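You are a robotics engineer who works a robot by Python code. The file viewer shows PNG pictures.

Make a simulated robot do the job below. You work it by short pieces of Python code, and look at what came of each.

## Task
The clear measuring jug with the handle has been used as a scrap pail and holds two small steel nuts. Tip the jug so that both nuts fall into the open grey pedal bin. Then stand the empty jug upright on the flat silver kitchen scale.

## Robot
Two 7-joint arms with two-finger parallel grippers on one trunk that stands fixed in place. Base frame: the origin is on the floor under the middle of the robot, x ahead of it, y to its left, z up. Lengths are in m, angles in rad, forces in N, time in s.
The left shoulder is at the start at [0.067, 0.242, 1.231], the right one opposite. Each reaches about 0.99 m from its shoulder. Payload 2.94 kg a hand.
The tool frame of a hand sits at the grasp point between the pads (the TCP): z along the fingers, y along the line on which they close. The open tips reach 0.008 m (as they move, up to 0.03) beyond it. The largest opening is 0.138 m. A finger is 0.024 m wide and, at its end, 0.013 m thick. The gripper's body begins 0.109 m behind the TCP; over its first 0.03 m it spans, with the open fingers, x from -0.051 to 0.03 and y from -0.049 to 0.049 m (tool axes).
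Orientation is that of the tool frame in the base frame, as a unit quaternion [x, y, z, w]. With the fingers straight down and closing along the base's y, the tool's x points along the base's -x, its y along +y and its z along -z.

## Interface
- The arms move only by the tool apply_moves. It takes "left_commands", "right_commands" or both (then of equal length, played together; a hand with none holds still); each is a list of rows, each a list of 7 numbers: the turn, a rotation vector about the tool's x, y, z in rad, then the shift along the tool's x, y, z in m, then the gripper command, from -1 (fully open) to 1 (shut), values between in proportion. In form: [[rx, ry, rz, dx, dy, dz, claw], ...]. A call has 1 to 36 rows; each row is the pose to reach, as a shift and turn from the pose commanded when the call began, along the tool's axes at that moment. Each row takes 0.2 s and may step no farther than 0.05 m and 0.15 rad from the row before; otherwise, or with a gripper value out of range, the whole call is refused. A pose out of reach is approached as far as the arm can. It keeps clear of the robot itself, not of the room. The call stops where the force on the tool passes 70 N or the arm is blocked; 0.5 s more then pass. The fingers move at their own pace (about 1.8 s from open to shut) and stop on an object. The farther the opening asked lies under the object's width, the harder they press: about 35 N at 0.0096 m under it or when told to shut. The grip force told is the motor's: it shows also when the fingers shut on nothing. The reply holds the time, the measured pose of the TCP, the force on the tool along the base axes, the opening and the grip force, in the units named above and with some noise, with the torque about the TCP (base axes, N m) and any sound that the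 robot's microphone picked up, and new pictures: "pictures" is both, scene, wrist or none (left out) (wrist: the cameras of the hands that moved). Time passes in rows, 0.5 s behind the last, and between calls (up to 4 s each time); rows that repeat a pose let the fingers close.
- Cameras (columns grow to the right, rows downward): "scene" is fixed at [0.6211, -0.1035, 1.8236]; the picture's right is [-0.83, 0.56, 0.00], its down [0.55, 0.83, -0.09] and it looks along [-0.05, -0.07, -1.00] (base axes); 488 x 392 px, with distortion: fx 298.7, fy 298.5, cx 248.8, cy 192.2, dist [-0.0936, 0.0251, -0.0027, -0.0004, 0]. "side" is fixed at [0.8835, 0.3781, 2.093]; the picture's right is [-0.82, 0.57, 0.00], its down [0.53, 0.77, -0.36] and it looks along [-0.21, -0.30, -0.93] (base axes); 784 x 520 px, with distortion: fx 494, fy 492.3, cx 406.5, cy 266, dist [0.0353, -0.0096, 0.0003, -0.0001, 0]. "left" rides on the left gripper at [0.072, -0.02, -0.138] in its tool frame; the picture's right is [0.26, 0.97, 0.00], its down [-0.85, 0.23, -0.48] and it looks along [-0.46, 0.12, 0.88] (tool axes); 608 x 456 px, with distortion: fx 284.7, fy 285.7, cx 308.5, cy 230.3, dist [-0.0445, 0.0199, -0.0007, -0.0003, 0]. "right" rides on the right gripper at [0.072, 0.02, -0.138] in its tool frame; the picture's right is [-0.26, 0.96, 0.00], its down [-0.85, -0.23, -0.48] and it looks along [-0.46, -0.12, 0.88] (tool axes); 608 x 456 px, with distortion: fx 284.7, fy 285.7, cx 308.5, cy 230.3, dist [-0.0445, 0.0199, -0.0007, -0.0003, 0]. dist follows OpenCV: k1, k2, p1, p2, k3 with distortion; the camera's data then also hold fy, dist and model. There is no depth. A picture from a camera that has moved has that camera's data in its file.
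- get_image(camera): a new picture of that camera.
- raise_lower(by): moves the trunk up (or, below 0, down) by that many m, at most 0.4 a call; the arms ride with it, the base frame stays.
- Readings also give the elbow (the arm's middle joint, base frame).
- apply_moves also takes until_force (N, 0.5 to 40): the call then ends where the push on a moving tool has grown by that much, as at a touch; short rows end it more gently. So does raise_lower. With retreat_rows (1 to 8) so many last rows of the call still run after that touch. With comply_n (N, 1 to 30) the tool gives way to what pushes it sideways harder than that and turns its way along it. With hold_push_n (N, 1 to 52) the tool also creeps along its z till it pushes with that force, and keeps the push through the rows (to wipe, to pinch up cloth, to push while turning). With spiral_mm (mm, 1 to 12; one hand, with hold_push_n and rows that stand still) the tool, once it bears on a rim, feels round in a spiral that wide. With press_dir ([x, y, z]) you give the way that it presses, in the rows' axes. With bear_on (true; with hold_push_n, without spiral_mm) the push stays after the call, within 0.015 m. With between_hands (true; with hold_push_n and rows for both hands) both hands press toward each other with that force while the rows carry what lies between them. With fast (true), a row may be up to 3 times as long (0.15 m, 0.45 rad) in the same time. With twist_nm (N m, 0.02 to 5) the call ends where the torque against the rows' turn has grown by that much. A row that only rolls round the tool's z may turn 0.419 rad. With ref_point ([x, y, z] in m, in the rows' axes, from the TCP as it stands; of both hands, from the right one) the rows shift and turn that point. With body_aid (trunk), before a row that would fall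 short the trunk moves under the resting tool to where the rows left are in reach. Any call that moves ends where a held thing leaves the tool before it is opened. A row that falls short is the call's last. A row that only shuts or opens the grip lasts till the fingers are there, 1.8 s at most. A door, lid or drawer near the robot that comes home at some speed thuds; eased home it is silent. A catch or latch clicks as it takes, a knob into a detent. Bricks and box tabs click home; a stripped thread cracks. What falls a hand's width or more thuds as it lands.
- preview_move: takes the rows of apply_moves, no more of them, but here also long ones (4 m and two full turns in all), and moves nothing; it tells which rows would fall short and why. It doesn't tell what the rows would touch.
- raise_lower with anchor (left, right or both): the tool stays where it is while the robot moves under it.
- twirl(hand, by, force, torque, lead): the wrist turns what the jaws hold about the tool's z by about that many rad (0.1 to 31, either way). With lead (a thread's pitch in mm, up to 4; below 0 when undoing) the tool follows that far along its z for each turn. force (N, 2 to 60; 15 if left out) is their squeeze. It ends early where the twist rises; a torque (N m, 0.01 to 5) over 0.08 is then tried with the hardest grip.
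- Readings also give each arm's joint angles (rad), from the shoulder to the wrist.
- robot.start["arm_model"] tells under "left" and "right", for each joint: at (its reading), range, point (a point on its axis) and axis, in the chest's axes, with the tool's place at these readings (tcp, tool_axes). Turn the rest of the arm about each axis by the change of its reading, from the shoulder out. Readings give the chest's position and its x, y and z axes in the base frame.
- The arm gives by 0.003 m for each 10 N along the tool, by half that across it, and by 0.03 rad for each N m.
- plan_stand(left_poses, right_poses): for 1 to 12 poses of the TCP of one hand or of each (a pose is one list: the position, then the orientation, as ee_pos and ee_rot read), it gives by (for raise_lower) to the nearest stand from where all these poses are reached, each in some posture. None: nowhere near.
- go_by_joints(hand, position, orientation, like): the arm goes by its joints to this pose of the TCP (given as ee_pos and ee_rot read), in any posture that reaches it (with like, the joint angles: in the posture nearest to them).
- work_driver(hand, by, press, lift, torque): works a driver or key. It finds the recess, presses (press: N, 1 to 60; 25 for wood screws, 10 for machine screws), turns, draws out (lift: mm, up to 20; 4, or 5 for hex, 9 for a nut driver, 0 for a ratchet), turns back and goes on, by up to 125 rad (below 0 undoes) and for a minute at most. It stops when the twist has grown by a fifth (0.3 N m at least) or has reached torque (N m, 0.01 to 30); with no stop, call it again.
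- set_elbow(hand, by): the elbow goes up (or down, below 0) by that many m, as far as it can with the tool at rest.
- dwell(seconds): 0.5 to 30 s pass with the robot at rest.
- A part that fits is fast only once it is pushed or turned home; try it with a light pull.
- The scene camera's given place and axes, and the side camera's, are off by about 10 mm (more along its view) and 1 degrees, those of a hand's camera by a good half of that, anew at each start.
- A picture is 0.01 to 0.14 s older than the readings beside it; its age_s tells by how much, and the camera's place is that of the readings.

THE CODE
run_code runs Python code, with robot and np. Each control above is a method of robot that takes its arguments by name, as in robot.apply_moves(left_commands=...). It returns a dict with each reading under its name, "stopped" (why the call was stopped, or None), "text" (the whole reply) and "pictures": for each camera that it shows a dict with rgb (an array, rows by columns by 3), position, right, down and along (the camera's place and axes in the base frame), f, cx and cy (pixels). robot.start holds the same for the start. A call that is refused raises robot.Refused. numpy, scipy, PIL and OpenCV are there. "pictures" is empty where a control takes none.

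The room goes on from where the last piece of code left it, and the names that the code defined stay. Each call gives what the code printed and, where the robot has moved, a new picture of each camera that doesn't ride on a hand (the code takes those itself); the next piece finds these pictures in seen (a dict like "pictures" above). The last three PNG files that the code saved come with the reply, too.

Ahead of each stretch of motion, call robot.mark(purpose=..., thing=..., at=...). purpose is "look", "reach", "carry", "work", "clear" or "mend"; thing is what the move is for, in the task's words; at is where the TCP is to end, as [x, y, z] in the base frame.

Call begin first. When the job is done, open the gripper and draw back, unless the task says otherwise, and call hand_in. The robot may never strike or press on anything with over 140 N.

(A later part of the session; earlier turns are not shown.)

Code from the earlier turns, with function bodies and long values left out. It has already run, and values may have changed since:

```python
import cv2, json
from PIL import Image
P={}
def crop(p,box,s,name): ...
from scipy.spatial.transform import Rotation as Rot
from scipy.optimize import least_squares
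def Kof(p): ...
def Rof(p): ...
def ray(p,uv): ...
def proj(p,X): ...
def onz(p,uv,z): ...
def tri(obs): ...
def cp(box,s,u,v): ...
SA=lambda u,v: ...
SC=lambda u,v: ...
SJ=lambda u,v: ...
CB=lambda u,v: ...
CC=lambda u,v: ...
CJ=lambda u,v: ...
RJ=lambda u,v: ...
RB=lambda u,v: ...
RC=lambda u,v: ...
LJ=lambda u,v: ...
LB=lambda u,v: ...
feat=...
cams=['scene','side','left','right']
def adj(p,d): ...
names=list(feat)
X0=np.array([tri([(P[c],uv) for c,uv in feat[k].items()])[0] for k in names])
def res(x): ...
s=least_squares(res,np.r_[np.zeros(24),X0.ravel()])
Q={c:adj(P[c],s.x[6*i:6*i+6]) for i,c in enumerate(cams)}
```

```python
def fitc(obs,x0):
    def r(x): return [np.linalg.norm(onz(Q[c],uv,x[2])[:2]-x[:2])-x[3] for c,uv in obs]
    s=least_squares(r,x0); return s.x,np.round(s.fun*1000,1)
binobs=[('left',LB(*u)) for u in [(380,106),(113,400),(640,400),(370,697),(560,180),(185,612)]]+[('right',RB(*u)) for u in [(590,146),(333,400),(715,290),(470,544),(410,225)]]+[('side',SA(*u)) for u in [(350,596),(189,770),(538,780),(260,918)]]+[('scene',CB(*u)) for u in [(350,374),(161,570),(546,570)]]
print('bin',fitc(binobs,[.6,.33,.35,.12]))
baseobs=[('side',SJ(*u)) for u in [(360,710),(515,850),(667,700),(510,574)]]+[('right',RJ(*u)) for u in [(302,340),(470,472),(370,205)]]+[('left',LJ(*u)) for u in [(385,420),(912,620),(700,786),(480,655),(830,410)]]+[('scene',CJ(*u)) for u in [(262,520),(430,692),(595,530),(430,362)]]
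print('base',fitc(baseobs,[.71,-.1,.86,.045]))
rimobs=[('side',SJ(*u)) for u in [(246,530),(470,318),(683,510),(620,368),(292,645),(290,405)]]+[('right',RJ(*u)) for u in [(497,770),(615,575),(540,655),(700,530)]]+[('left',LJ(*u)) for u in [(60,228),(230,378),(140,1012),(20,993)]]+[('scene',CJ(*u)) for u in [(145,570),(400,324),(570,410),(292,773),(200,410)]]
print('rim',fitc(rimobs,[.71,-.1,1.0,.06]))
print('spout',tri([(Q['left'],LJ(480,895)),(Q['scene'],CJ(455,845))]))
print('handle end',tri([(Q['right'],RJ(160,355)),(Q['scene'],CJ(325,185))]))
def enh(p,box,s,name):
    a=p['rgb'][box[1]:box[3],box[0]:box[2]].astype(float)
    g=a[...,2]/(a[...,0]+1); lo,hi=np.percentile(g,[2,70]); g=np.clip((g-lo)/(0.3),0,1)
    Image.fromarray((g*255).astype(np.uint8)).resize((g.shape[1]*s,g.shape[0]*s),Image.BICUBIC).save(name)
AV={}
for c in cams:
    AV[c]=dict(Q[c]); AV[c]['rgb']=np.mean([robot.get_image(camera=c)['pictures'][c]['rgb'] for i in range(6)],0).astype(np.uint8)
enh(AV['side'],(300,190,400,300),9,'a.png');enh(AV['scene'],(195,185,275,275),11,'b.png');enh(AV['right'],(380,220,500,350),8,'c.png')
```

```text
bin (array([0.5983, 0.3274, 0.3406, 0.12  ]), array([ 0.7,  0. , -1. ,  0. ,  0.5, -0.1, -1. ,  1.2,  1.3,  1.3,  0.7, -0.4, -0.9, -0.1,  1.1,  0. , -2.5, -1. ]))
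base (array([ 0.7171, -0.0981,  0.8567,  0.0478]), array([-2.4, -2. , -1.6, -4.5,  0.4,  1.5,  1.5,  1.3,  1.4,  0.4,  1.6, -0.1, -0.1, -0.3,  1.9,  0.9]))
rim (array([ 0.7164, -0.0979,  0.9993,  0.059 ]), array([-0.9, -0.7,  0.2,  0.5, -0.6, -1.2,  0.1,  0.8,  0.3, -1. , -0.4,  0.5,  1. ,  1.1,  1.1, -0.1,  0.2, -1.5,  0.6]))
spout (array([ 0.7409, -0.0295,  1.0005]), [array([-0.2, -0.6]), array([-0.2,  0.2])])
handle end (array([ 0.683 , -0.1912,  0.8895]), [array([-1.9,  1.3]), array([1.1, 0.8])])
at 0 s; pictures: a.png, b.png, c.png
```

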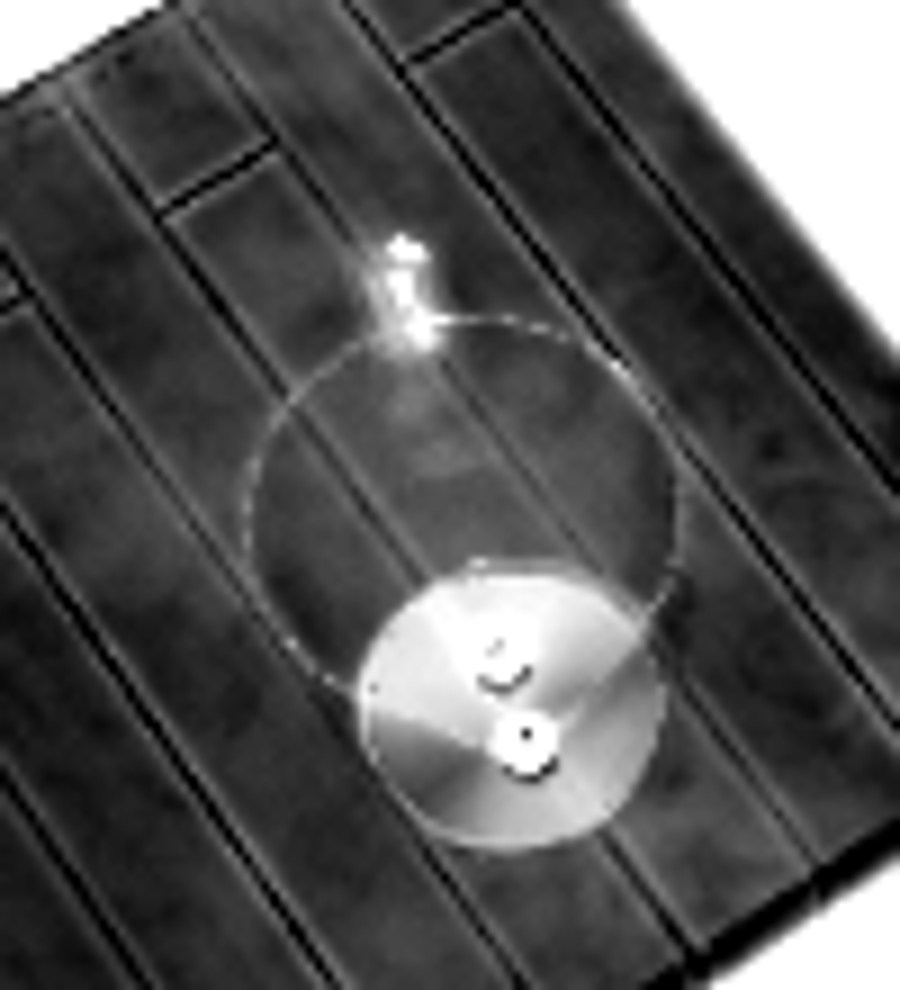

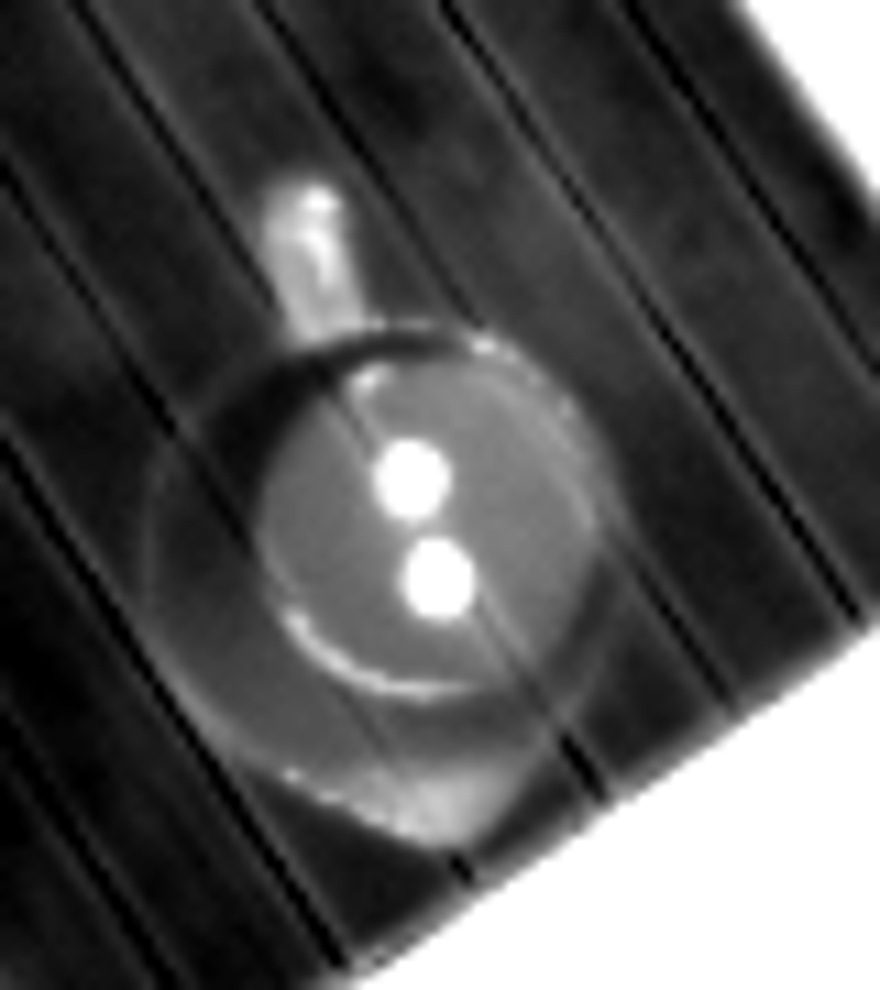

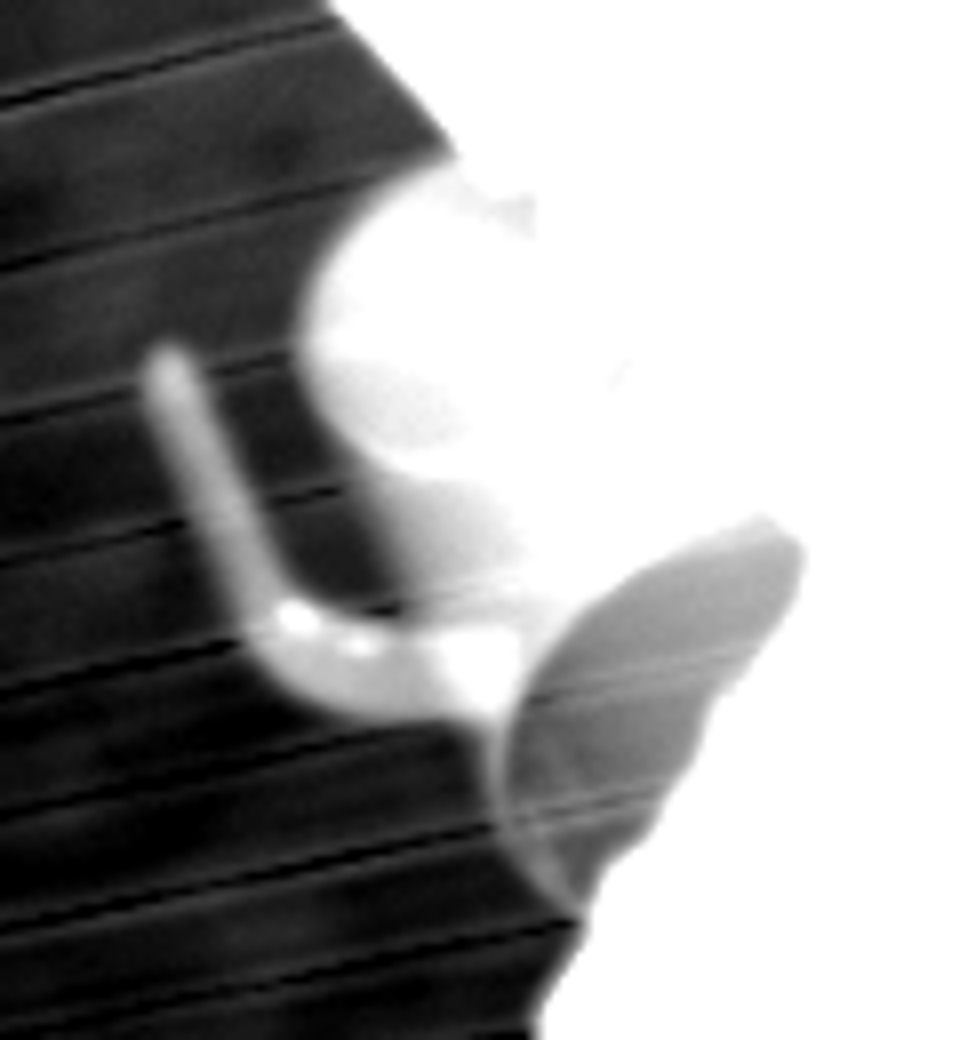

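```python
JC=np.array([0.7167,-0.098,0.853]); ang=np.radians(71); sd=np.array([np.cos(ang),np.sin(ang),0]); nn=np.array([-sd[1],sd[0],0])
def onpl(p,uv,c,n):
    o,d=ray(p,uv); return o+d*((c-o)@n)/(d@n)
for u in [(165,360),(215,490),(260,600),(300,650),(370,675),(440,672),(510,665)]:
    X=onpl(Q['right'],RJ(*u),JC,nn); print(u,X,round((X-JC)@sd,4))
for u in [(265,225),(345,205),(290,330),(368,310),(300,180)]:
    X=onz(Q['scene'],CJ(*u),0.975); print(u,X,round((X-JC)@sd,4),round((X-JC)@nn,4))
for u in [(75,325),(510,80),(865,550),(410,820)]: print(onz(Q['side'],SC(*u),.871))
print('lamp head',tri([(Q['side'],(144,164)),(Q['scene'],(24,215))]))
print('lamp shade',tri([(Q['side'],(181,177)),(Q['scene'],(67,200))]))
print('lamp base',tri([(Q['side'],(185,314)),(Q['scene'],(99,266))]))
crop(AV['side'],(350,0,784,400),3,'a.png')
crop(AV['scene'],(200,0,488,230),4,'b.png')
```

```text
(165, 360) [ 0.6866 -0.1854  0.8845] -0.0925
(215, 490) [ 0.6855 -0.1887  0.9334] -0.096
(260, 600) [ 0.6848 -0.1906  0.9689] -0.0979
(300, 650) [ 0.6859 -0.1876  0.9835] -0.0947
(370, 675) [ 0.6897 -0.1765  0.9899] -0.083
(440, 672) [ 0.6944 -0.1626  0.9884] -0.0684
(510, 665) [ 0.6994 -0.1482  0.9857] -0.053
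(265, 225) [ 0.6981 -0.1867  0.975 ] -0.09 -0.0113
(345, 205) [ 0.678  -0.1797  0.975 ] -0.0899 0.01
(290, 330) [ 0.7074 -0.1605  0.975 ] -0.0622 -0.0115
(368, 310) [ 0.6878 -0.1538  0.975 ] -0.0622 0.0092
(300, 180) [ 0.6842 -0.1915  0.975 ] -0.099 0.0003
[ 0.7985 -0.5784  0.871 ]
[ 0.6351 -0.5819  0.871 ]
[ 0.6337 -0.3611  0.871 ]
[ 0.7997 -0.359   0.871 ]
lamp head (array([ 0.9892, -0.3392,  1.2918]), [array([-1.3, -0.7]), array([1.4, 0.3])])
lamp shade (array([ 0.9533, -0.356 ,  1.1918]), [array([-1.5, -0.7]), array([1.5, 0.3])])
lamp base (array([ 1.1493, -0.2453,  0.8559]), [array([-0.7, -0.1]), array([0.5, 0. ])])
at 0 s; pictures: a.png, b.png
```

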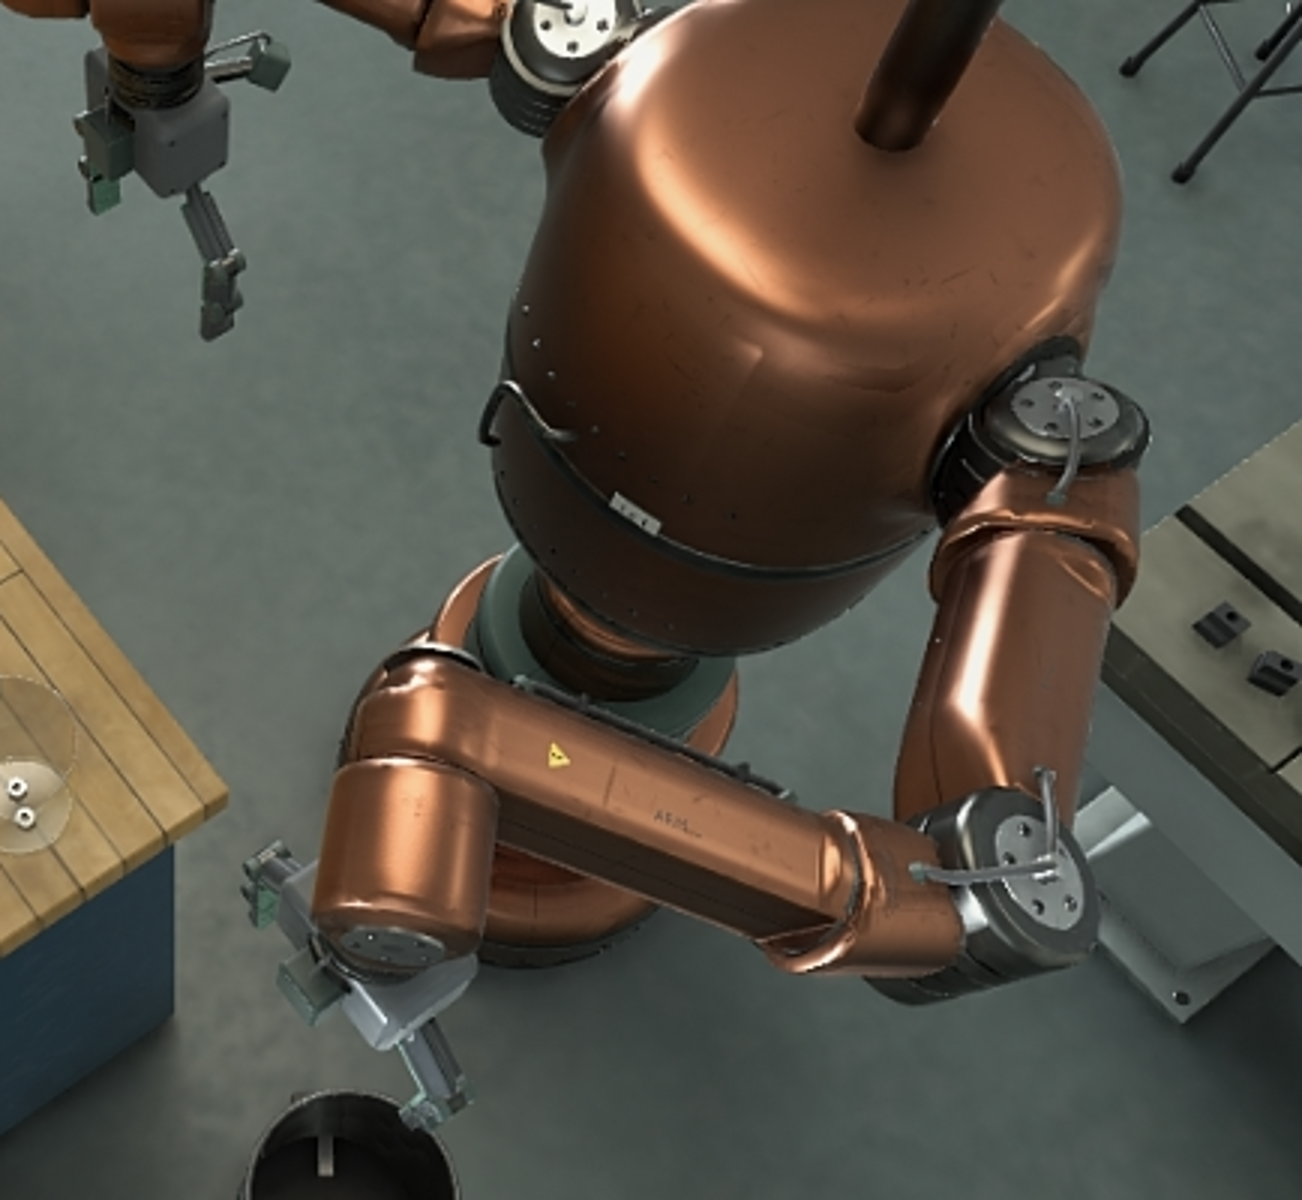

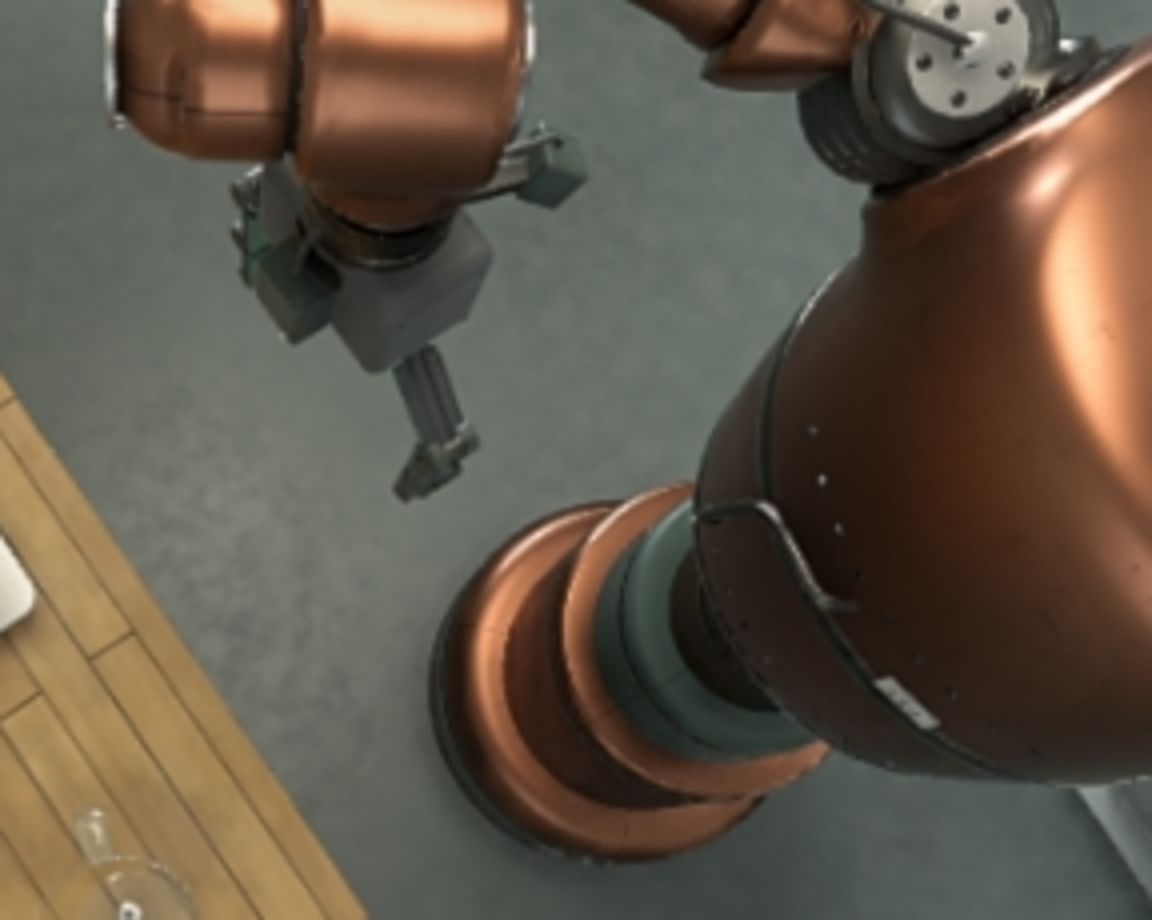

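```python
AM=robot.start['arm_model']['right']
at=np.array(AM['at']);rng=np.array(AM['range']);pts=np.array(AM['point']);axs=np.array(AM['axis']);axs/=np.linalg.norm(axs,axis=1)[:,None]
ch0=(np.array(robot.start['chest position']),np.array(robot.start['chest axes']).T)
def fk(q,ch=ch0):
    R=ch[1].copy();t=ch[0].copy();J=[];A=[]
    for i in range(7):
        J.append(R@pts[i]+t);A.append(R@axs[i])
        Ri=Rot.from_rotvec(axs[i]*(q[i]-at[i])).as_matrix()
        t=t+R@(pts[i]-Ri@pts[i]);R=R@Ri
    return R@np.array(AM['tcp'])+t,R@np.array(AM['tool_axes']).T,np.array(J),np.array(A)
q0=np.array(robot.start['right_joint angles'])
print(fk(q0))
def ik(q,p,R,ch=ch0,n=40):
    q=q.copy()
    for i in range(n):
        pp,RR,J,A=fk(q,ch); e=np.r_[p-pp,0.3*Rot.from_matrix(R@RR.T).as_rotvec()]
        if np.linalg.norm(e)<1e-4: break
        Jc=np.vstack([np.cross(A,pp-J).T,0.3*A.T])
        w=np.ones(7)
        for k in range(2):
            Jw=Jc*w; dq=w*(Jw.T@np.linalg.solve(Jw@Jw.T+1e-4*np.eye(6),e))
            w[((q+dq)<rng[:,0])|((q+dq)>rng[:,1])]=0.02
        q=np.clip(q+dq*min(1,0.2/np.abs(dq).max()),rng[:,0],rng[:,1])
    return q,np.linalg.norm(e)
def ori(head,pitch,roll=0):
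    h,p=np.radians([head,pitch]); z=np.array([np.cos(h)*np.cos(p),np.sin(h)*np.cos(p),-np.sin(p)])
    x=np.array([np.cos(h)*np.sin(p),np.sin(h)*np.sin(p),np.cos(p)])
    return np.array([x,np.cross(z,x),z]).T@Rot.from_rotvec([0,0,np.radians(roll)]).as_matrix()
def sim(q,poses,ch=ch0,n=15,verbose=True):
    for p,R in poses:
        p0,R0,_,_=fk(q,ch); rv=Rot.from_matrix(R0.T@R).as_rotvec(); me=0
        for t in np.linspace(0,1,n+1)[1:]:
            q,e=ik(q,p0+(p-p0)*t,R0@Rot.from_rotvec(rv*t).as_matrix(),ch); me=max(me,e)
        J=fk(q,ch)[2]
        if verbose: print(np.round(q,2),'err %.3f/%.3f'%(e,me),'turn %.0f'%np.degrees(np.linalg.norm(rv)),'elb',np.round(J[3],2),'wr',np.round(J[5],2))
    return q
G=JC-0.096*sd+np.array([0,0,0.095])
for roll in [0,180]:
    print('roll',roll)
    Rg=ori(71,15,roll)
    q=sim(q0,[(G-0.08*Rg[:,2],Rg),(G,Rg),(G+[0,0,.06],Rg),(np.array([.47,.15,.95]),ori(55,15,roll)),(np.array([.50,.22,.78]),ori(50,25,roll))])
    for sg in [1,-1]:
        sim(q,[(np.array([.50,.22,.78]),ori(50,25,roll+sg*a)) for a in [70,140]])
def quat(R): return Rot.from_matrix(R).as_quat().tolist()
for z in [.7,.6,.55,.5]:
    print(robot.plan_stand(right_poses=[[.52,.24,z]+quat(ori(50,22,r)) for r in [0,90,140]])['text'])
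```

```text
(array([ 0.4187, -0.2924,  1.1821]), array([[-1.    , -0.0005,  0.    ],
       [-0.0005,  1.    , -0.0004],
       [-0.    , -0.0004, -1.    ]]), array([[ 0.044 , -0.1751,  1.2105],
       [ 0.0659, -0.2443,  1.2245],
       [ 0.1175, -0.3433,  1.2374],
       [ 0.2612, -0.56  ,  1.2832],
       [ 0.343 , -0.5015,  1.339 ],
       [ 0.4187, -0.2923,  1.4391],
       [ 0.4186, -0.2923,  1.3841]]), array([[ 0.0195, -0.9553,  0.2949],
       [-0.322 , -0.2852, -0.9028],
       [ 0.4583, -0.8813,  0.115 ],
       [-0.4871, -0.1409,  0.8619],
       [ 0.5444,  0.7227,  0.4258],
       [-0.7986,  0.6018, -0.0003],
       [ 0.    , -0.0004, -1.    ]]))
roll 0
[ 0.58  0.99 -0.56  1.22 -0.66  1.07 -1.62] err 0.000/0.000 turn 125 elb [ 0.23 -0.53  1.04] wr [ 0.58 -0.5   1.04]
[ 0.65  0.87 -0.63  1.2  -0.72  0.97 -1.59] err 0.000/0.000 turn 0 elb [ 0.26 -0.5   1.02] wr [ 0.6  -0.42  1.01]
[ 0.7   0.94 -0.62  1.28 -0.72  0.95 -1.47] err 0.000/0.000 turn 0 elb [ 0.27 -0.51  1.05] wr [ 0.6  -0.42  1.07]
[ 1.33  0.65 -1.91  2.09 -0.64 -0.89 -1.13] err 0.000/0.000 turn 16 elb [ 0.41 -0.37  1.14] wr [ 0.33 -0.05  1.02]
[ 1.2   0.31 -1.96  1.61 -0.51 -0.83 -1.1 ] err 0.000/0.000 turn 11 elb [ 0.4  -0.26  1.05] wr [0.35 0.04 0.89]
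[ 0.79  0.32 -1.54  1.62 -0.47 -0.69 -0.47] err 0.000/0.000 turn 70 elb [ 0.31 -0.3   0.94] wr [0.35 0.04 0.89]
[ 0.41  0.16 -1.16  1.65 -0.28 -0.62  0.04] err 0.000/0.000 turn 70 elb [ 0.19 -0.27  0.86] wr [0.35 0.04 0.89]
[ 1.57  0.13 -2.35  1.62 -0.43 -0.99 -1.8 ] err 0.000/0.000 turn 70 elb [ 0.43 -0.17  1.16] wr [0.35 0.04 0.89]
[ 1.75 -0.03 -2.55  1.62 -0.36 -1.06 -2.75] err 0.000/0.000 turn 70 elb [ 0.41 -0.1   1.2 ] wr [0.35 0.04 0.89]
roll 180
[ 1.56  1.19 -2.08  1.25 -2.59 -1.03 -2.14] err 0.000/0.113 turn 100 elb [ 0.33 -0.51  1.28] wr [ 0.58 -0.5   1.04]
[ 1.54  1.06 -2.03  1.23 -2.54 -0.92 -2.17] err 0.000/0.000 turn 0 elb [ 0.36 -0.48  1.26] wr [ 0.6  -0.42  1.01]
[ 1.67  1.13 -2.07  1.32 -2.56 -0.89 -2.09] err 0.000/0.000 turn 0 elb [ 0.35 -0.48  1.3 ] wr [ 0.6  -0.42  1.07]
[ 0.51  0.45 -0.77  2.13 -2.74  0.73 -2.85] err 0.000/0.000 turn 16 elb [ 0.24 -0.38  0.91] wr [ 0.33 -0.05  1.02]
[ 0.43  0.18 -0.82  1.65 -2.86  0.6  -3.  ] err 0.047/0.047 turn 11 elb [ 0.2  -0.28  0.87] wr [0.36 0.03 0.89]
[ 0.09 -0.15 -0.49  1.6  -2.71  0.66 -2.53] err 0.000/0.000 turn 69 elb [ 0.08 -0.18  0.84] wr [0.35 0.04 0.89]
[-0.07 -0.39 -0.3   1.59 -2.66  0.74 -1.74] err 0.000/0.000 turn 70 elb [ 0.03 -0.1   0.87] wr [0.35 0.04 0.89]
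[ 1.16  0.38 -1.45  1.68 -2.86  0.73 -3.  ] err 0.064/0.064 turn 71 elb [ 0.4  -0.29  1.06] wr [0.39 0.04 0.94]
[ 2.18 -0.4  -2.49  1.65 -2.86  1.1  -2.55] err 0.054/0.122 turn 85 elb [0.31 0.05 1.28] wr [0.37 0.06 0.94]
by: -0.1
by: -0.1
by: -0.2
by: -0.2
at 0 s; pictures: scene, side
```

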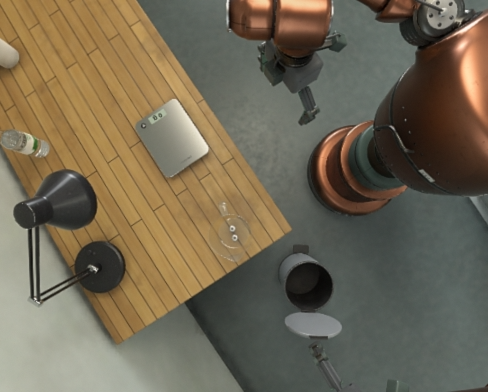

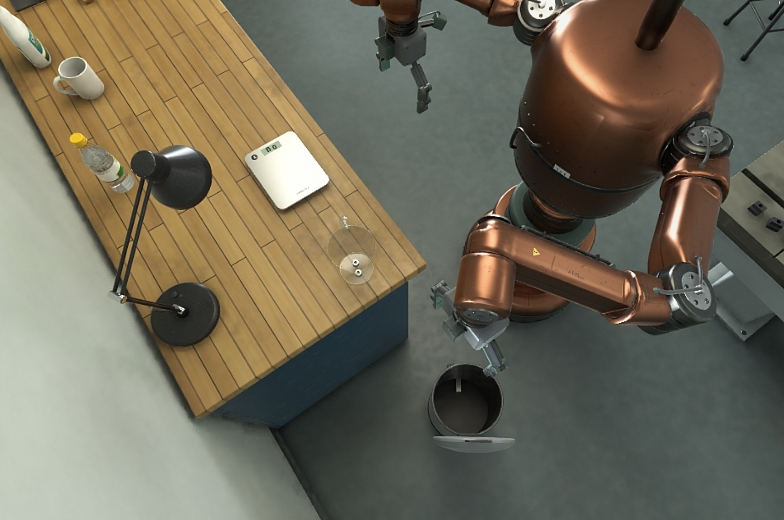

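```python
from scipy.interpolate import CubicSpline, PchipInterpolator
from scipy.spatial.transform import RotationSpline
p0=np.array(robot.start['right_ee_pos']);R0=Rot.from_quat(robot.start['right_ee_rot']).as_matrix()
for uv in [(186,239),(204,268),(182,303),(157,272)]:
    print(R0.T@(onpl(Q['right'],uv,p0+R0@[0,-.069,0],R0[:,1])-p0))
for uv in [(415,179),(417,213),(442,242),(441,200)]:
    print(R0.T@(onpl(Q['right'],uv,p0+R0@[0,.069,0],R0[:,1])-p0))
cmd=[p0.copy(),R0.copy()]
def rows_of(path):
    p,R=cmd
    return [list(Rot.from_matrix(R.T@Ri).as_rotvec())+list(R.T@(pi-p))+[float(g)] for pi,Ri,g in path]
def ease(n,a=0.25):
    t=(np.arange(n)+.5)/n; v=np.minimum(1,np.minimum(t,1-t)/a); return np.cumsum(v)/v.sum()
def spline(way,n,g,start=None,a=0.25):
    W=[tuple(start or cmd)]+way
    d=[max(np.linalg.norm(W[i+1][0]-W[i][0])/0.05,Rot.from_matrix(W[i][1].T@W[i+1][1]).magnitude()/0.15,1e-3) for i in range(len(W)-1)]
    T=np.r_[0,np.cumsum(d)];T/=T[-1]
    ps=PchipInterpolator(T,np.array([w[0] for w in W])); 
    rv=PchipInterpolator(T,np.array([Rot.from_matrix(W[0][1].T@w[1]).as_rotvec() for w in W]))
    return [(ps(t),W[0][1]@Rot.from_rotvec(rv(t)).as_matrix(),g) for t in ease(n,a)]
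def steps(path):
    W=[tuple(cmd)]+[x[:2] for x in path]
    return max(np.linalg.norm(W[i+1][0]-W[i][0]) for i in range(len(path))),max(Rot.from_matrix(W[i][1].T@W[i+1][1]).magnitude() for i in range(len(path)))
def go(path,**kw):
    global last
    r=robot.apply_moves(right_commands=rows_of(path),**kw); last=r
    if r['stopped']: cmd[:]=[np.array(r['right_ee_pos']),Rot.from_quat(r['right_ee_rot']).as_matrix()]
    else: cmd[:]=[np.array(path[-1][0]),path[-1][1]]
    print(r['text']); print('cmd',cmd[0],quat(cmd[1])); return r
claw=lambda w:1-2*w/0.138
Rg=ori(71,20)
H=JC-0.097*sd+np.array([0,0,0.097])
G=H-0.009*Rg[:,2]
pre=G-0.065*Rg[:,2]
q=sim(q0,[(pre,Rg),(G,Rg)])
_,_,J,A=fk(q);print(J,A[5],J[5]-0.12*A[5])
path=spline([(pre,Rg)],20,claw(0.06));print(steps(path),pre,G)
print(robot.preview_move(right_commands=rows_of(path))['text'])
```

```text
[ 0.0142 -0.069  -0.0004]
[-0.0081 -0.069   0.0016]
[-0.006  -0.069  -0.0314]
[ 0.0162 -0.069  -0.0344]
[0.0021 0.069  0.0297]
[-0.0236  0.069   0.0329]
[-0.0226  0.069  -0.0073]
[ 0.0038  0.069  -0.0093]
[ 0.62  1.02 -0.58  1.25 -0.74  1.05 -1.52] err 0.000/0.000 turn 123 elb [ 0.24 -0.54  1.06] wr [ 0.58 -0.48  1.06]
[ 0.68  0.92 -0.64  1.23 -0.8   0.97 -1.5 ] err 0.000/0.000 turn 0 elb [ 0.26 -0.51  1.04] wr [ 0.6  -0.43  1.04]
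[[ 0.044  -0.1751  1.2105]
 [ 0.0579 -0.2476  1.2142]
 [ 0.112  -0.3311  1.1619]
 [ 0.2648 -0.5089  1.0406]
 [ 0.3761 -0.5085  1.0114]
 [ 0.6038 -0.426   1.041 ]
 [ 0.6206 -0.3771  1.0222]] [0.0403 0.3469 0.937 ] [ 0.5989 -0.4677  0.9285]
(np.float64(0.02137545282810828), 0.14334064419758394) [ 0.6625 -0.2555  0.9753] [ 0.6824 -0.1977  0.9531]
every row is in reach
at 0 s; pictures: scene, side
```

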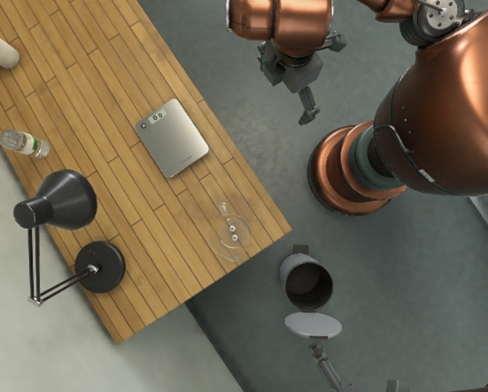

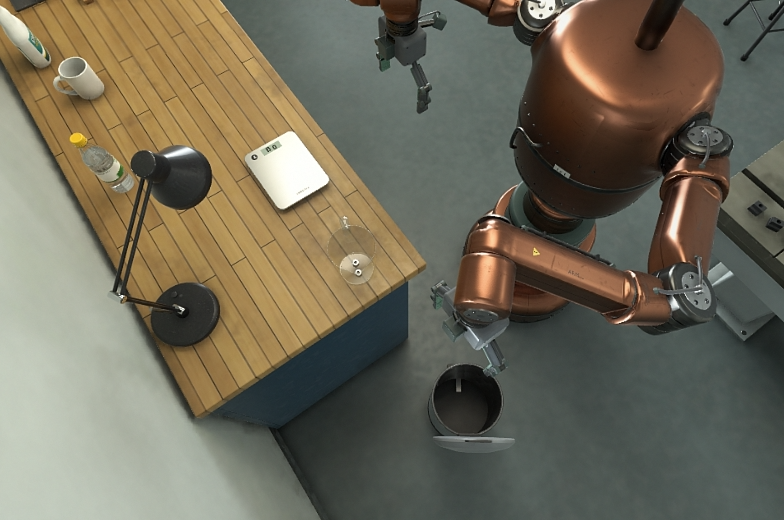

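```python
def crop2(p,b1,b2,s,name):
    ims=[Image.fromarray(p['rgb']).crop(b) for b in (b1,b2)]; ims=[im.resize((im.width*s,im.height*s),Image.BICUBIC) for im in ims]
    Image.fromarray(np.hstack([np.array(i) for i in ims])).save(name)
crop2(AV['right'],(145,225,215,315),(400,165,470,255),9,'a.png')
crop2(AV['left'],(140,165,210,255),(400,225,470,315),9,'b.png')
AL=robot.start['arm_model']['left']; w=ch0[1]@np.array(AL['point'][5])+ch0[0]; a6=ch0[1]@np.array(AL['axis'][5])
im=np.array(Image.fromarray(AV['side']['rgb']).crop((420,190,580,390)).resize((800,1000),Image.BICUBIC))
for d in [-.05,0,.05,.1,.15]:
    e1=np.cross(a6,[0,0,1]);e1/=np.linalg.norm(e1);e2=np.cross(a6,e1)
    c=np.array([w+d*a6+.045*(np.cos(t)*e1+np.sin(t)*e2) for t in np.linspace(0,6.283,40)])
    cv2.polylines(im,[np.int32((proj(Q['side'],c)-[420,190]+.5)*5)],True,(0,255,255) if d else (255,0,0),1)
Image.fromarray(im).save('c.png')
```

```text
at 0 s; pictures: a.png, b.png, c.png
```

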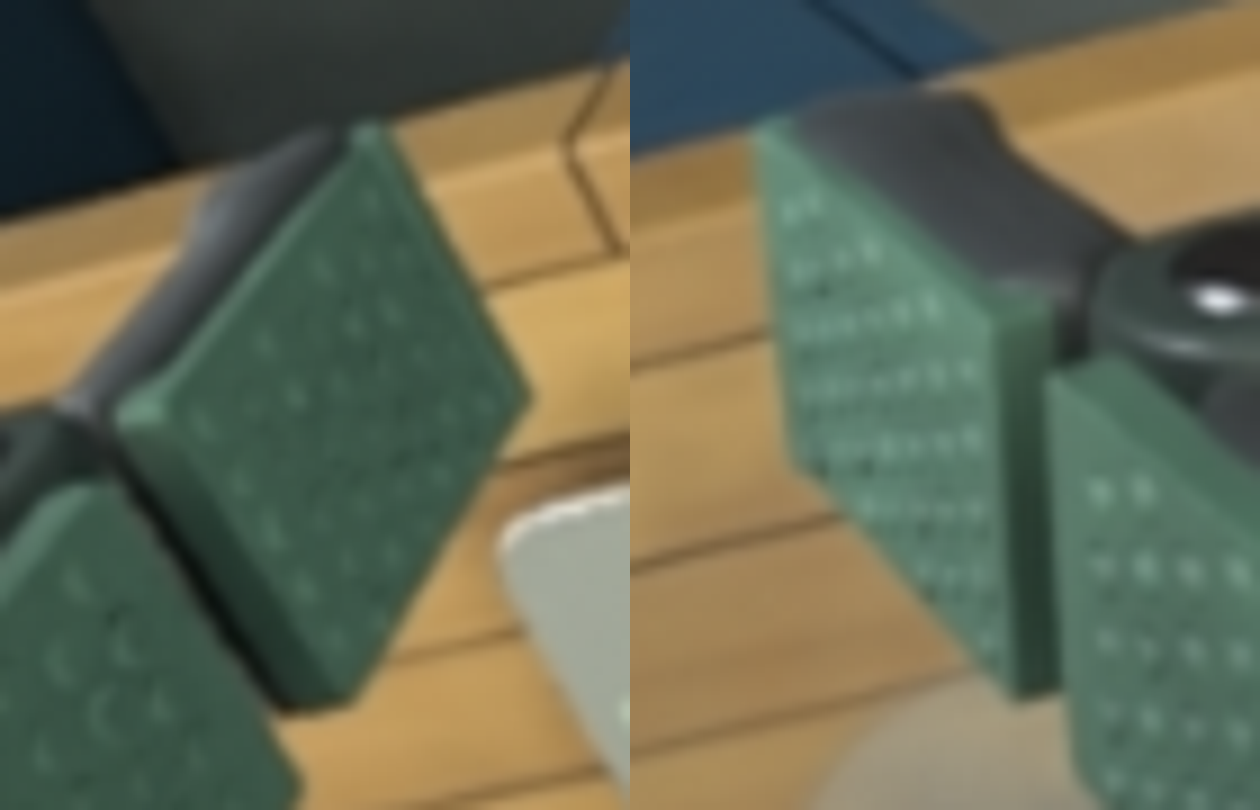

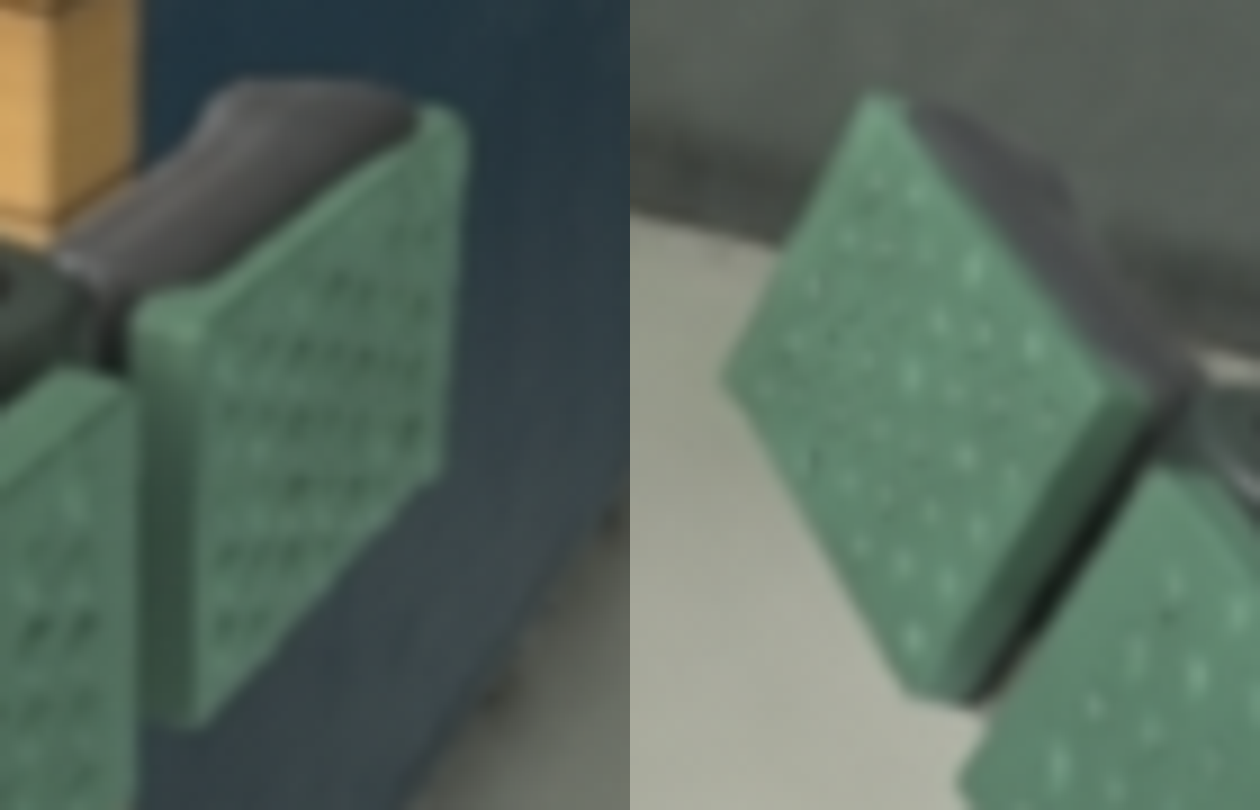

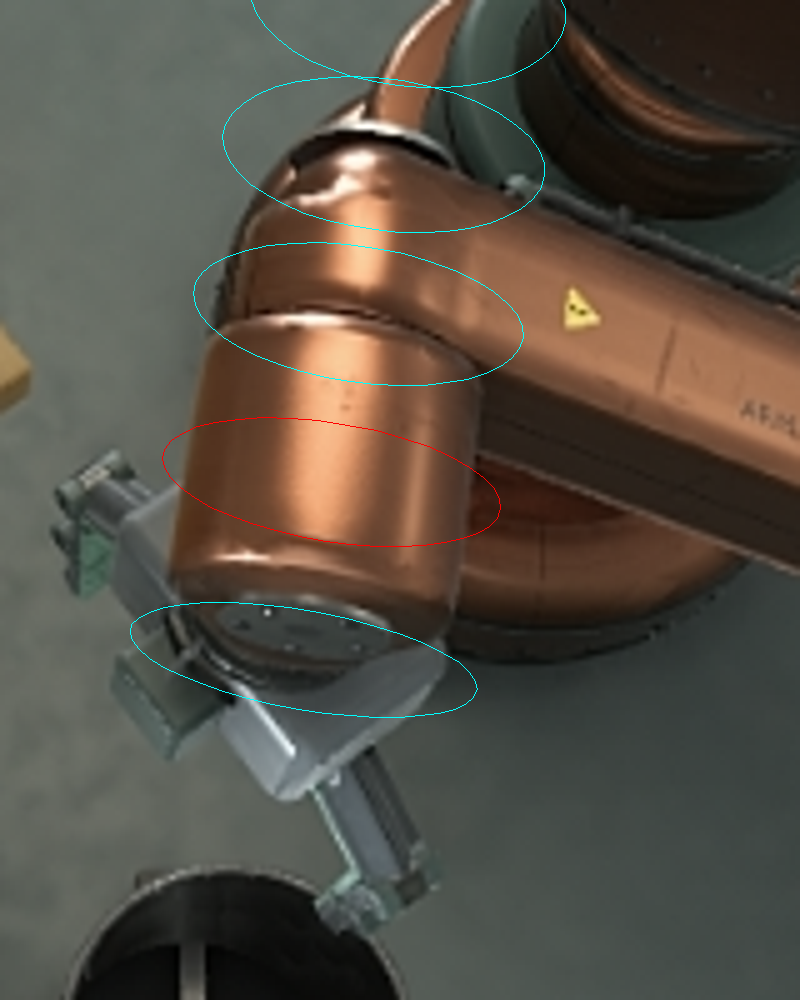

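```python
pL=np.array(robot.start['left_ee_pos']);RL=Rot.from_quat(robot.start['left_ee_rot']).as_matrix()
# (sx,sy,tip?) -> uv
pads={'right':[((1,-1,1),cp((145,225),9,385,118)),((-1,-1,1),cp((145,225),9,537,400)),((-1,-1,0),cp((145,225),9,350,708)),((1,-1,0),cp((145,225),9,160,408)),
 ((1,1,1),cp((400,165),9,752-630,122)),((-1,1,1),cp((400,165),9,790-630,465)),((-1,1,0),cp((400,165),9,1013-630,705)),((1,1,0),cp((400,165),9,995-630,322))],
'left':[((1,-1,1),cp((140,165),9,472,112)),((-1,-1,1),cp((140,165),9,442,475)),((-1,-1,0),cp((140,165),9,197,733)),((1,-1,0),cp((140,165),9,200,320)),
 ((1,1,1),cp((400,225),9,868-630,85)),((-1,1,1),cp((400,225),9,718-630,378)),((-1,1,0),cp((400,225),9,915-630,705)),((1,1,0),cp((400,225),9,1105-630,385))]}
def res2(x):
    r=list(res(x[:-3])); hw,zt,zb=x[-3:]
    for i,c,pp,RR in [(2,'left',pL,RL),(3,'right',p0,R0)]:
        q=adj(P[c],x[6*i:6*i+6])
        for (sx,sy,t),uv in pads[c]: r+=list((proj(q,pp+RR@[sx*hw,sy*.069,zt if t else zb])[0]-uv)/1.0)
    r+=[(hw-.012)/.001,(zt-.008)/.001]
    return np.array(r)
s2=least_squares(res2,np.r_[s.x,.012,.008,-.028])
print(s2.cost,s2.x[:24].reshape(4,6),s2.x[-3:],np.round(s2.fun[-34:],1))
Q={c:adj(P[c],s2.x[6*i:6*i+6]) for i,c in enumerate(cams)}
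for k,Xk in zip(names,s2.x[24:-3].reshape(-1,3)): print(k,Xk)
print('bin',fitc(binobs,[.6,.33,.35,.12])[0],'base',fitc(baseobs,[.71,-.1,.86,.045])[0],'rim',fitc(rimobs,[.71,-.1,1.0,.06])[0])
mount={'right':(R0.T@(Q['right']['position']-p0),R0.T@Rof(Q['right'])),'left':(RL.T@(Q['left']['position']-pL),RL.T@Rof(Q['left']))}
print(mount)
corr={c:(Rof(P[c]).T@(Q[c]['position']-P[c]['position']),Rof(P[c]).T@Rof(Q[c])) for c in cams}
def fix(c,p):
    q=dict(p);R=Rof(p);q['position']=p['position']+R@corr[c][0];q['right'],q['down'],q['along']=(R@corr[c][1]).T;return q
def snap(c,n=3):
    ps=[robot.get_image(camera=c)['pictures'][c] for i in range(n)]
    p=dict(ps[-1]);p['rgb']=np.mean([x['rgb'] for x in ps],0).astype(np.uint8);return fix(c,p)
```

```text
25.93210329359111 [[-0.0047 -0.0177  0.0043  0.0063  0.002  -0.0096]
 [-0.0069  0.0035 -0.0077 -0.0047 -0.0007 -0.0085]
 [ 0.0067  0.0047 -0.003  -0.0022 -0.0024  0.    ]
 [ 0.0099  0.0098 -0.0071 -0.0013  0.005   0.005 ]] [ 0.0119  0.008  -0.0257] [-1.1 -0.6 -0.7 -1.9  0.4  0.4  1.2  0.6  0.9  0.4  0.8 -0.4 -1.2  0.3 -0.4  0.5 -0.5 -0.4 -0.6 -0.9  0.8  0.8  0.2 -0.2  0.9 -0.4  0.8 -0.9 -0.1
  1.5 -1.   0.1 -0.1 -0. ]
nut1 [ 0.7055 -0.1094  0.8725]
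nut2 [ 0.7151 -0.0811  0.8726]
corner [ 0.55   -0.002   0.8604]
button [ 0.7655 -0.5486  0.8779]
d1 [ 0.6799 -0.56    0.8781]
d2 [ 0.6805 -0.5374  0.8775]
d3 [ 0.7406 -0.5364  0.8782]
p1 [ 0.846  -0.5175  0.8604]
p2 [ 0.5769 -0.5181  0.8606]
p3 [ 0.6676 -0.2977  0.8606]
lidA [0.7091 0.4175 0.6027]
lidB [0.6484 0.4619 0.6056]
lever [0.558  0.2753 0.066 ]
pedA [0.5276 0.1603 0.0604]
pedB [0.4562 0.2121 0.0681]
hingeA [0.6914 0.4031 0.364 ]
hingeB [0.6381 0.4412 0.3686]
cab [ 0.5905 -0.0301  0.0281]
bin [0.5929 0.3254 0.3528 0.1187] base [ 0.7107 -0.0954  0.8634  0.0471] rim [ 0.7105 -0.0952  1.0047  0.0581]
{'right': (array([ 0.0734,  0.0244, -0.1436]), array([[-0.2691, -0.8513, -0.4504],
       [ 0.9631, -0.2413, -0.1192],
       [-0.0072, -0.4658,  0.8849]])), 'left': (array([ 0.0728, -0.0213, -0.1386]), array([[ 0.2591, -0.8504, -0.4578],
       [ 0.9658,  0.2252,  0.1283],
       [-0.006 , -0.4754,  0.8797]]))}
at 0 s; pictures: none, as the robot has not moved
```

```python
JC=np.array([0.7125,-0.0963,0.858])
H=JC-0.096*sd+np.array([0,0,0.095])
G=H-0.011*Rg[:,2]
pre=G-0.065*Rg[:,2]
path=spline([(pre,Rg)],21,claw(0.06));print(steps(path))
robot.mark(purpose='reach',thing='measuring jug',at=G.tolist())
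r=go(path)
W1=snap('right');crop(W1,(0,0,608,456),2,'a.png')
```

```text
(np.float64(0.019982712717403102), 0.1364117913058579)
time_s: 4.7
left_ee_pos: [0.6702, 0.2598, 1.2087]
left_ee_rot: [0.0, 1.0, 0.0, -0.001]
left_force: [0.7, 0.3, 1.4]
left_moment: [0.04, -0.01, -0.03]
left_finger_gap: 0.138
left_grasp_force: 0.0
left_joint angles: [1.665, 0.934, -0.93, 1.337, 1.679, -2.011, 0.813]
left_elbow: [0.3897, 0.4201, 1.3168]
right_ee_pos: [0.6582, -0.253, 0.9794]
right_ee_rot: [0.668, 0.475, 0.466, -0.333]
right_force: [-1.1, -0.1, 0.6]
right_moment: [-0.02, 0.01, 0.01]
right_finger_gap: 0.0594
right_grasp_force: 0.0
right_joint angles: [0.696, 1.141, -0.81, 1.321, -0.515, 0.948, -1.621]
right_elbow: [0.2414, -0.5551, 1.0961]
right joints allow a turn about the tool's z of: [5.585, -1.571]
trunk travel left (down, up): [-0.382, 0.352]
chest position: [0.0244, -0.0003, 1.2116]
chest axes: [[0.9978, 0.0, -0.0662], [0.0, 1.0, 0.0001], [0.0662, -0.0001, 0.9978]]
cmd [ 0.658  -0.2546  0.979 ] [0.666884391148971, 0.4756840132952763, 0.4669574777969022, -0.3330775319152002]
at 5 s; pictures: scene, side, a.png
```

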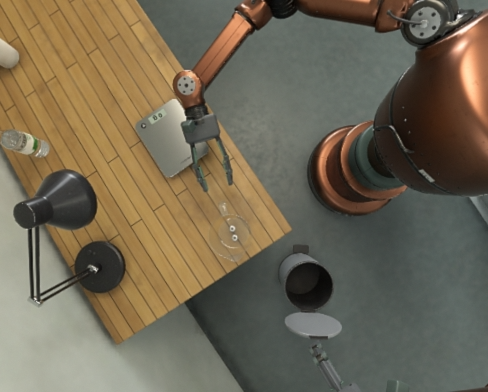

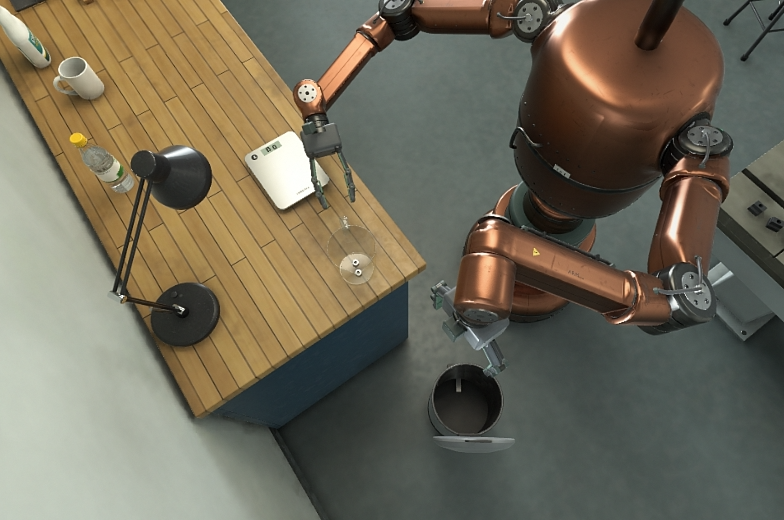

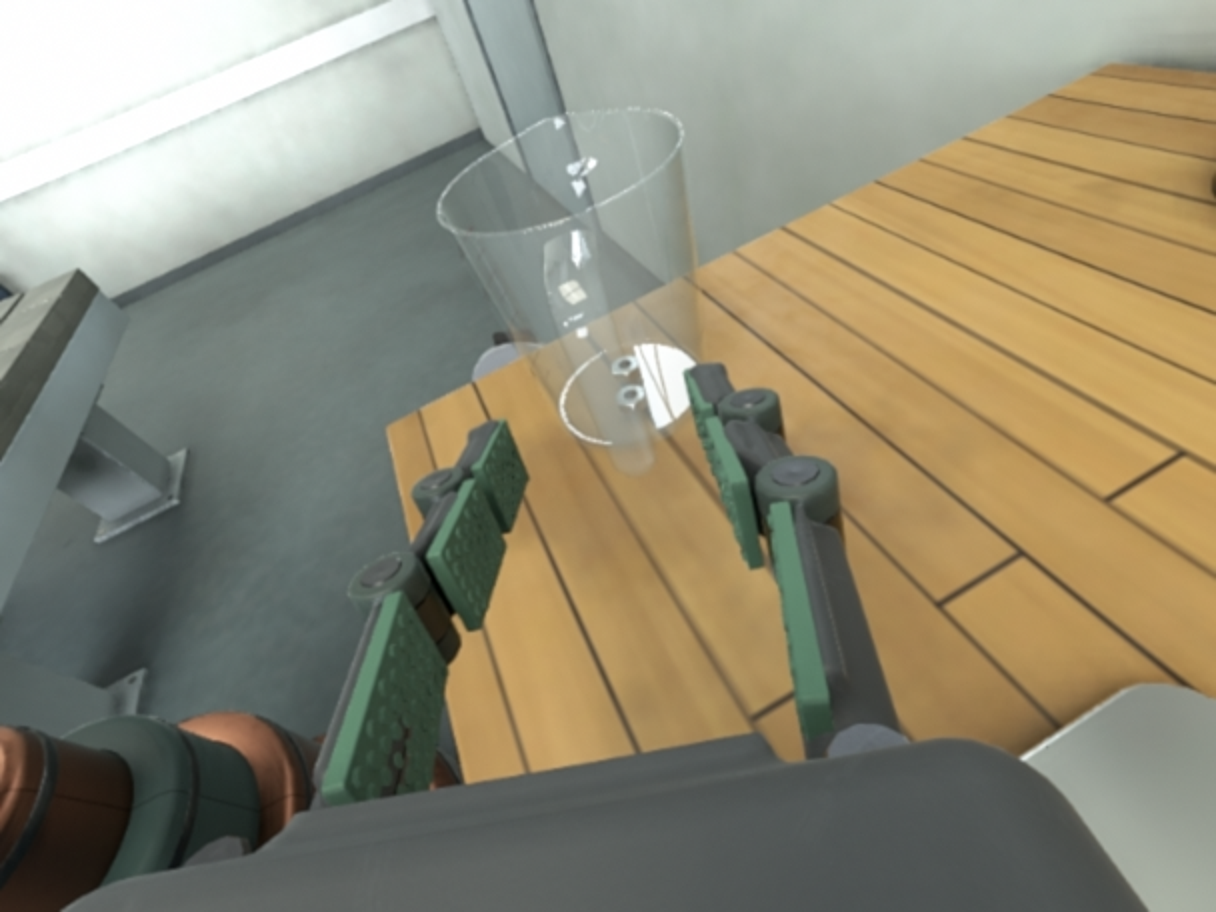

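```python
def jugpts(C,sd_):
    t=np.linspace(0,6.283,50);n_=np.array([-sd_[1],sd_[0],0]);Z=np.array([0,0,1.])
    circ=lambda r,h:C+r*(np.outer(np.cos(t),sd_)+np.outer(np.sin(t),n_))+h*Z
    prof=[(-.0915,.028),(-.095,.079),(-.097,.114),(-.0935,.129),(-.082,.135),(-.055,.131)]
    return [circ(.0475,.003),circ(.0585,.145)]+[np.array([C+a*sd_+h*Z+w*n_ for a,h in prof]) for w in(-.0095,.0095)]
def over(p,box,sc,L,name):
    im=Image.fromarray(p['rgb']).crop(box); im=np.array(im.resize((im.width*sc,im.height*sc),Image.BICUBIC))
    for c in L: cv2.polylines(im,[np.int32((proj(p,c)-box[:2]+.5)*sc)],False,(255,0,0),1)
    Image.fromarray(im).save(name)
over(W1,(180,40,400,280),5,jugpts(JC,sd),'a.png')
S1=snap('scene');D1=snap('side')
pm=np.array(r['right_ee_pos']);Rm=Rot.from_quat(r['right_ee_rot']).as_matrix()
padL=[np.array([pm+Rm@[x,y,z] for x,z in [(.012,-.006),(.012,.028),(-.012,.028),(-.012,-.006)]]) for y in(-.03,.03)]
over(S1,(175,150,275,275),8,jugpts(JC,sd)+padL,'b.png')
over(D1,(295,170,395,295),8,jugpts(JC,sd)+padL,'c.png')
```

```text
at 5 s; pictures: a.png, b.png, c.png
```

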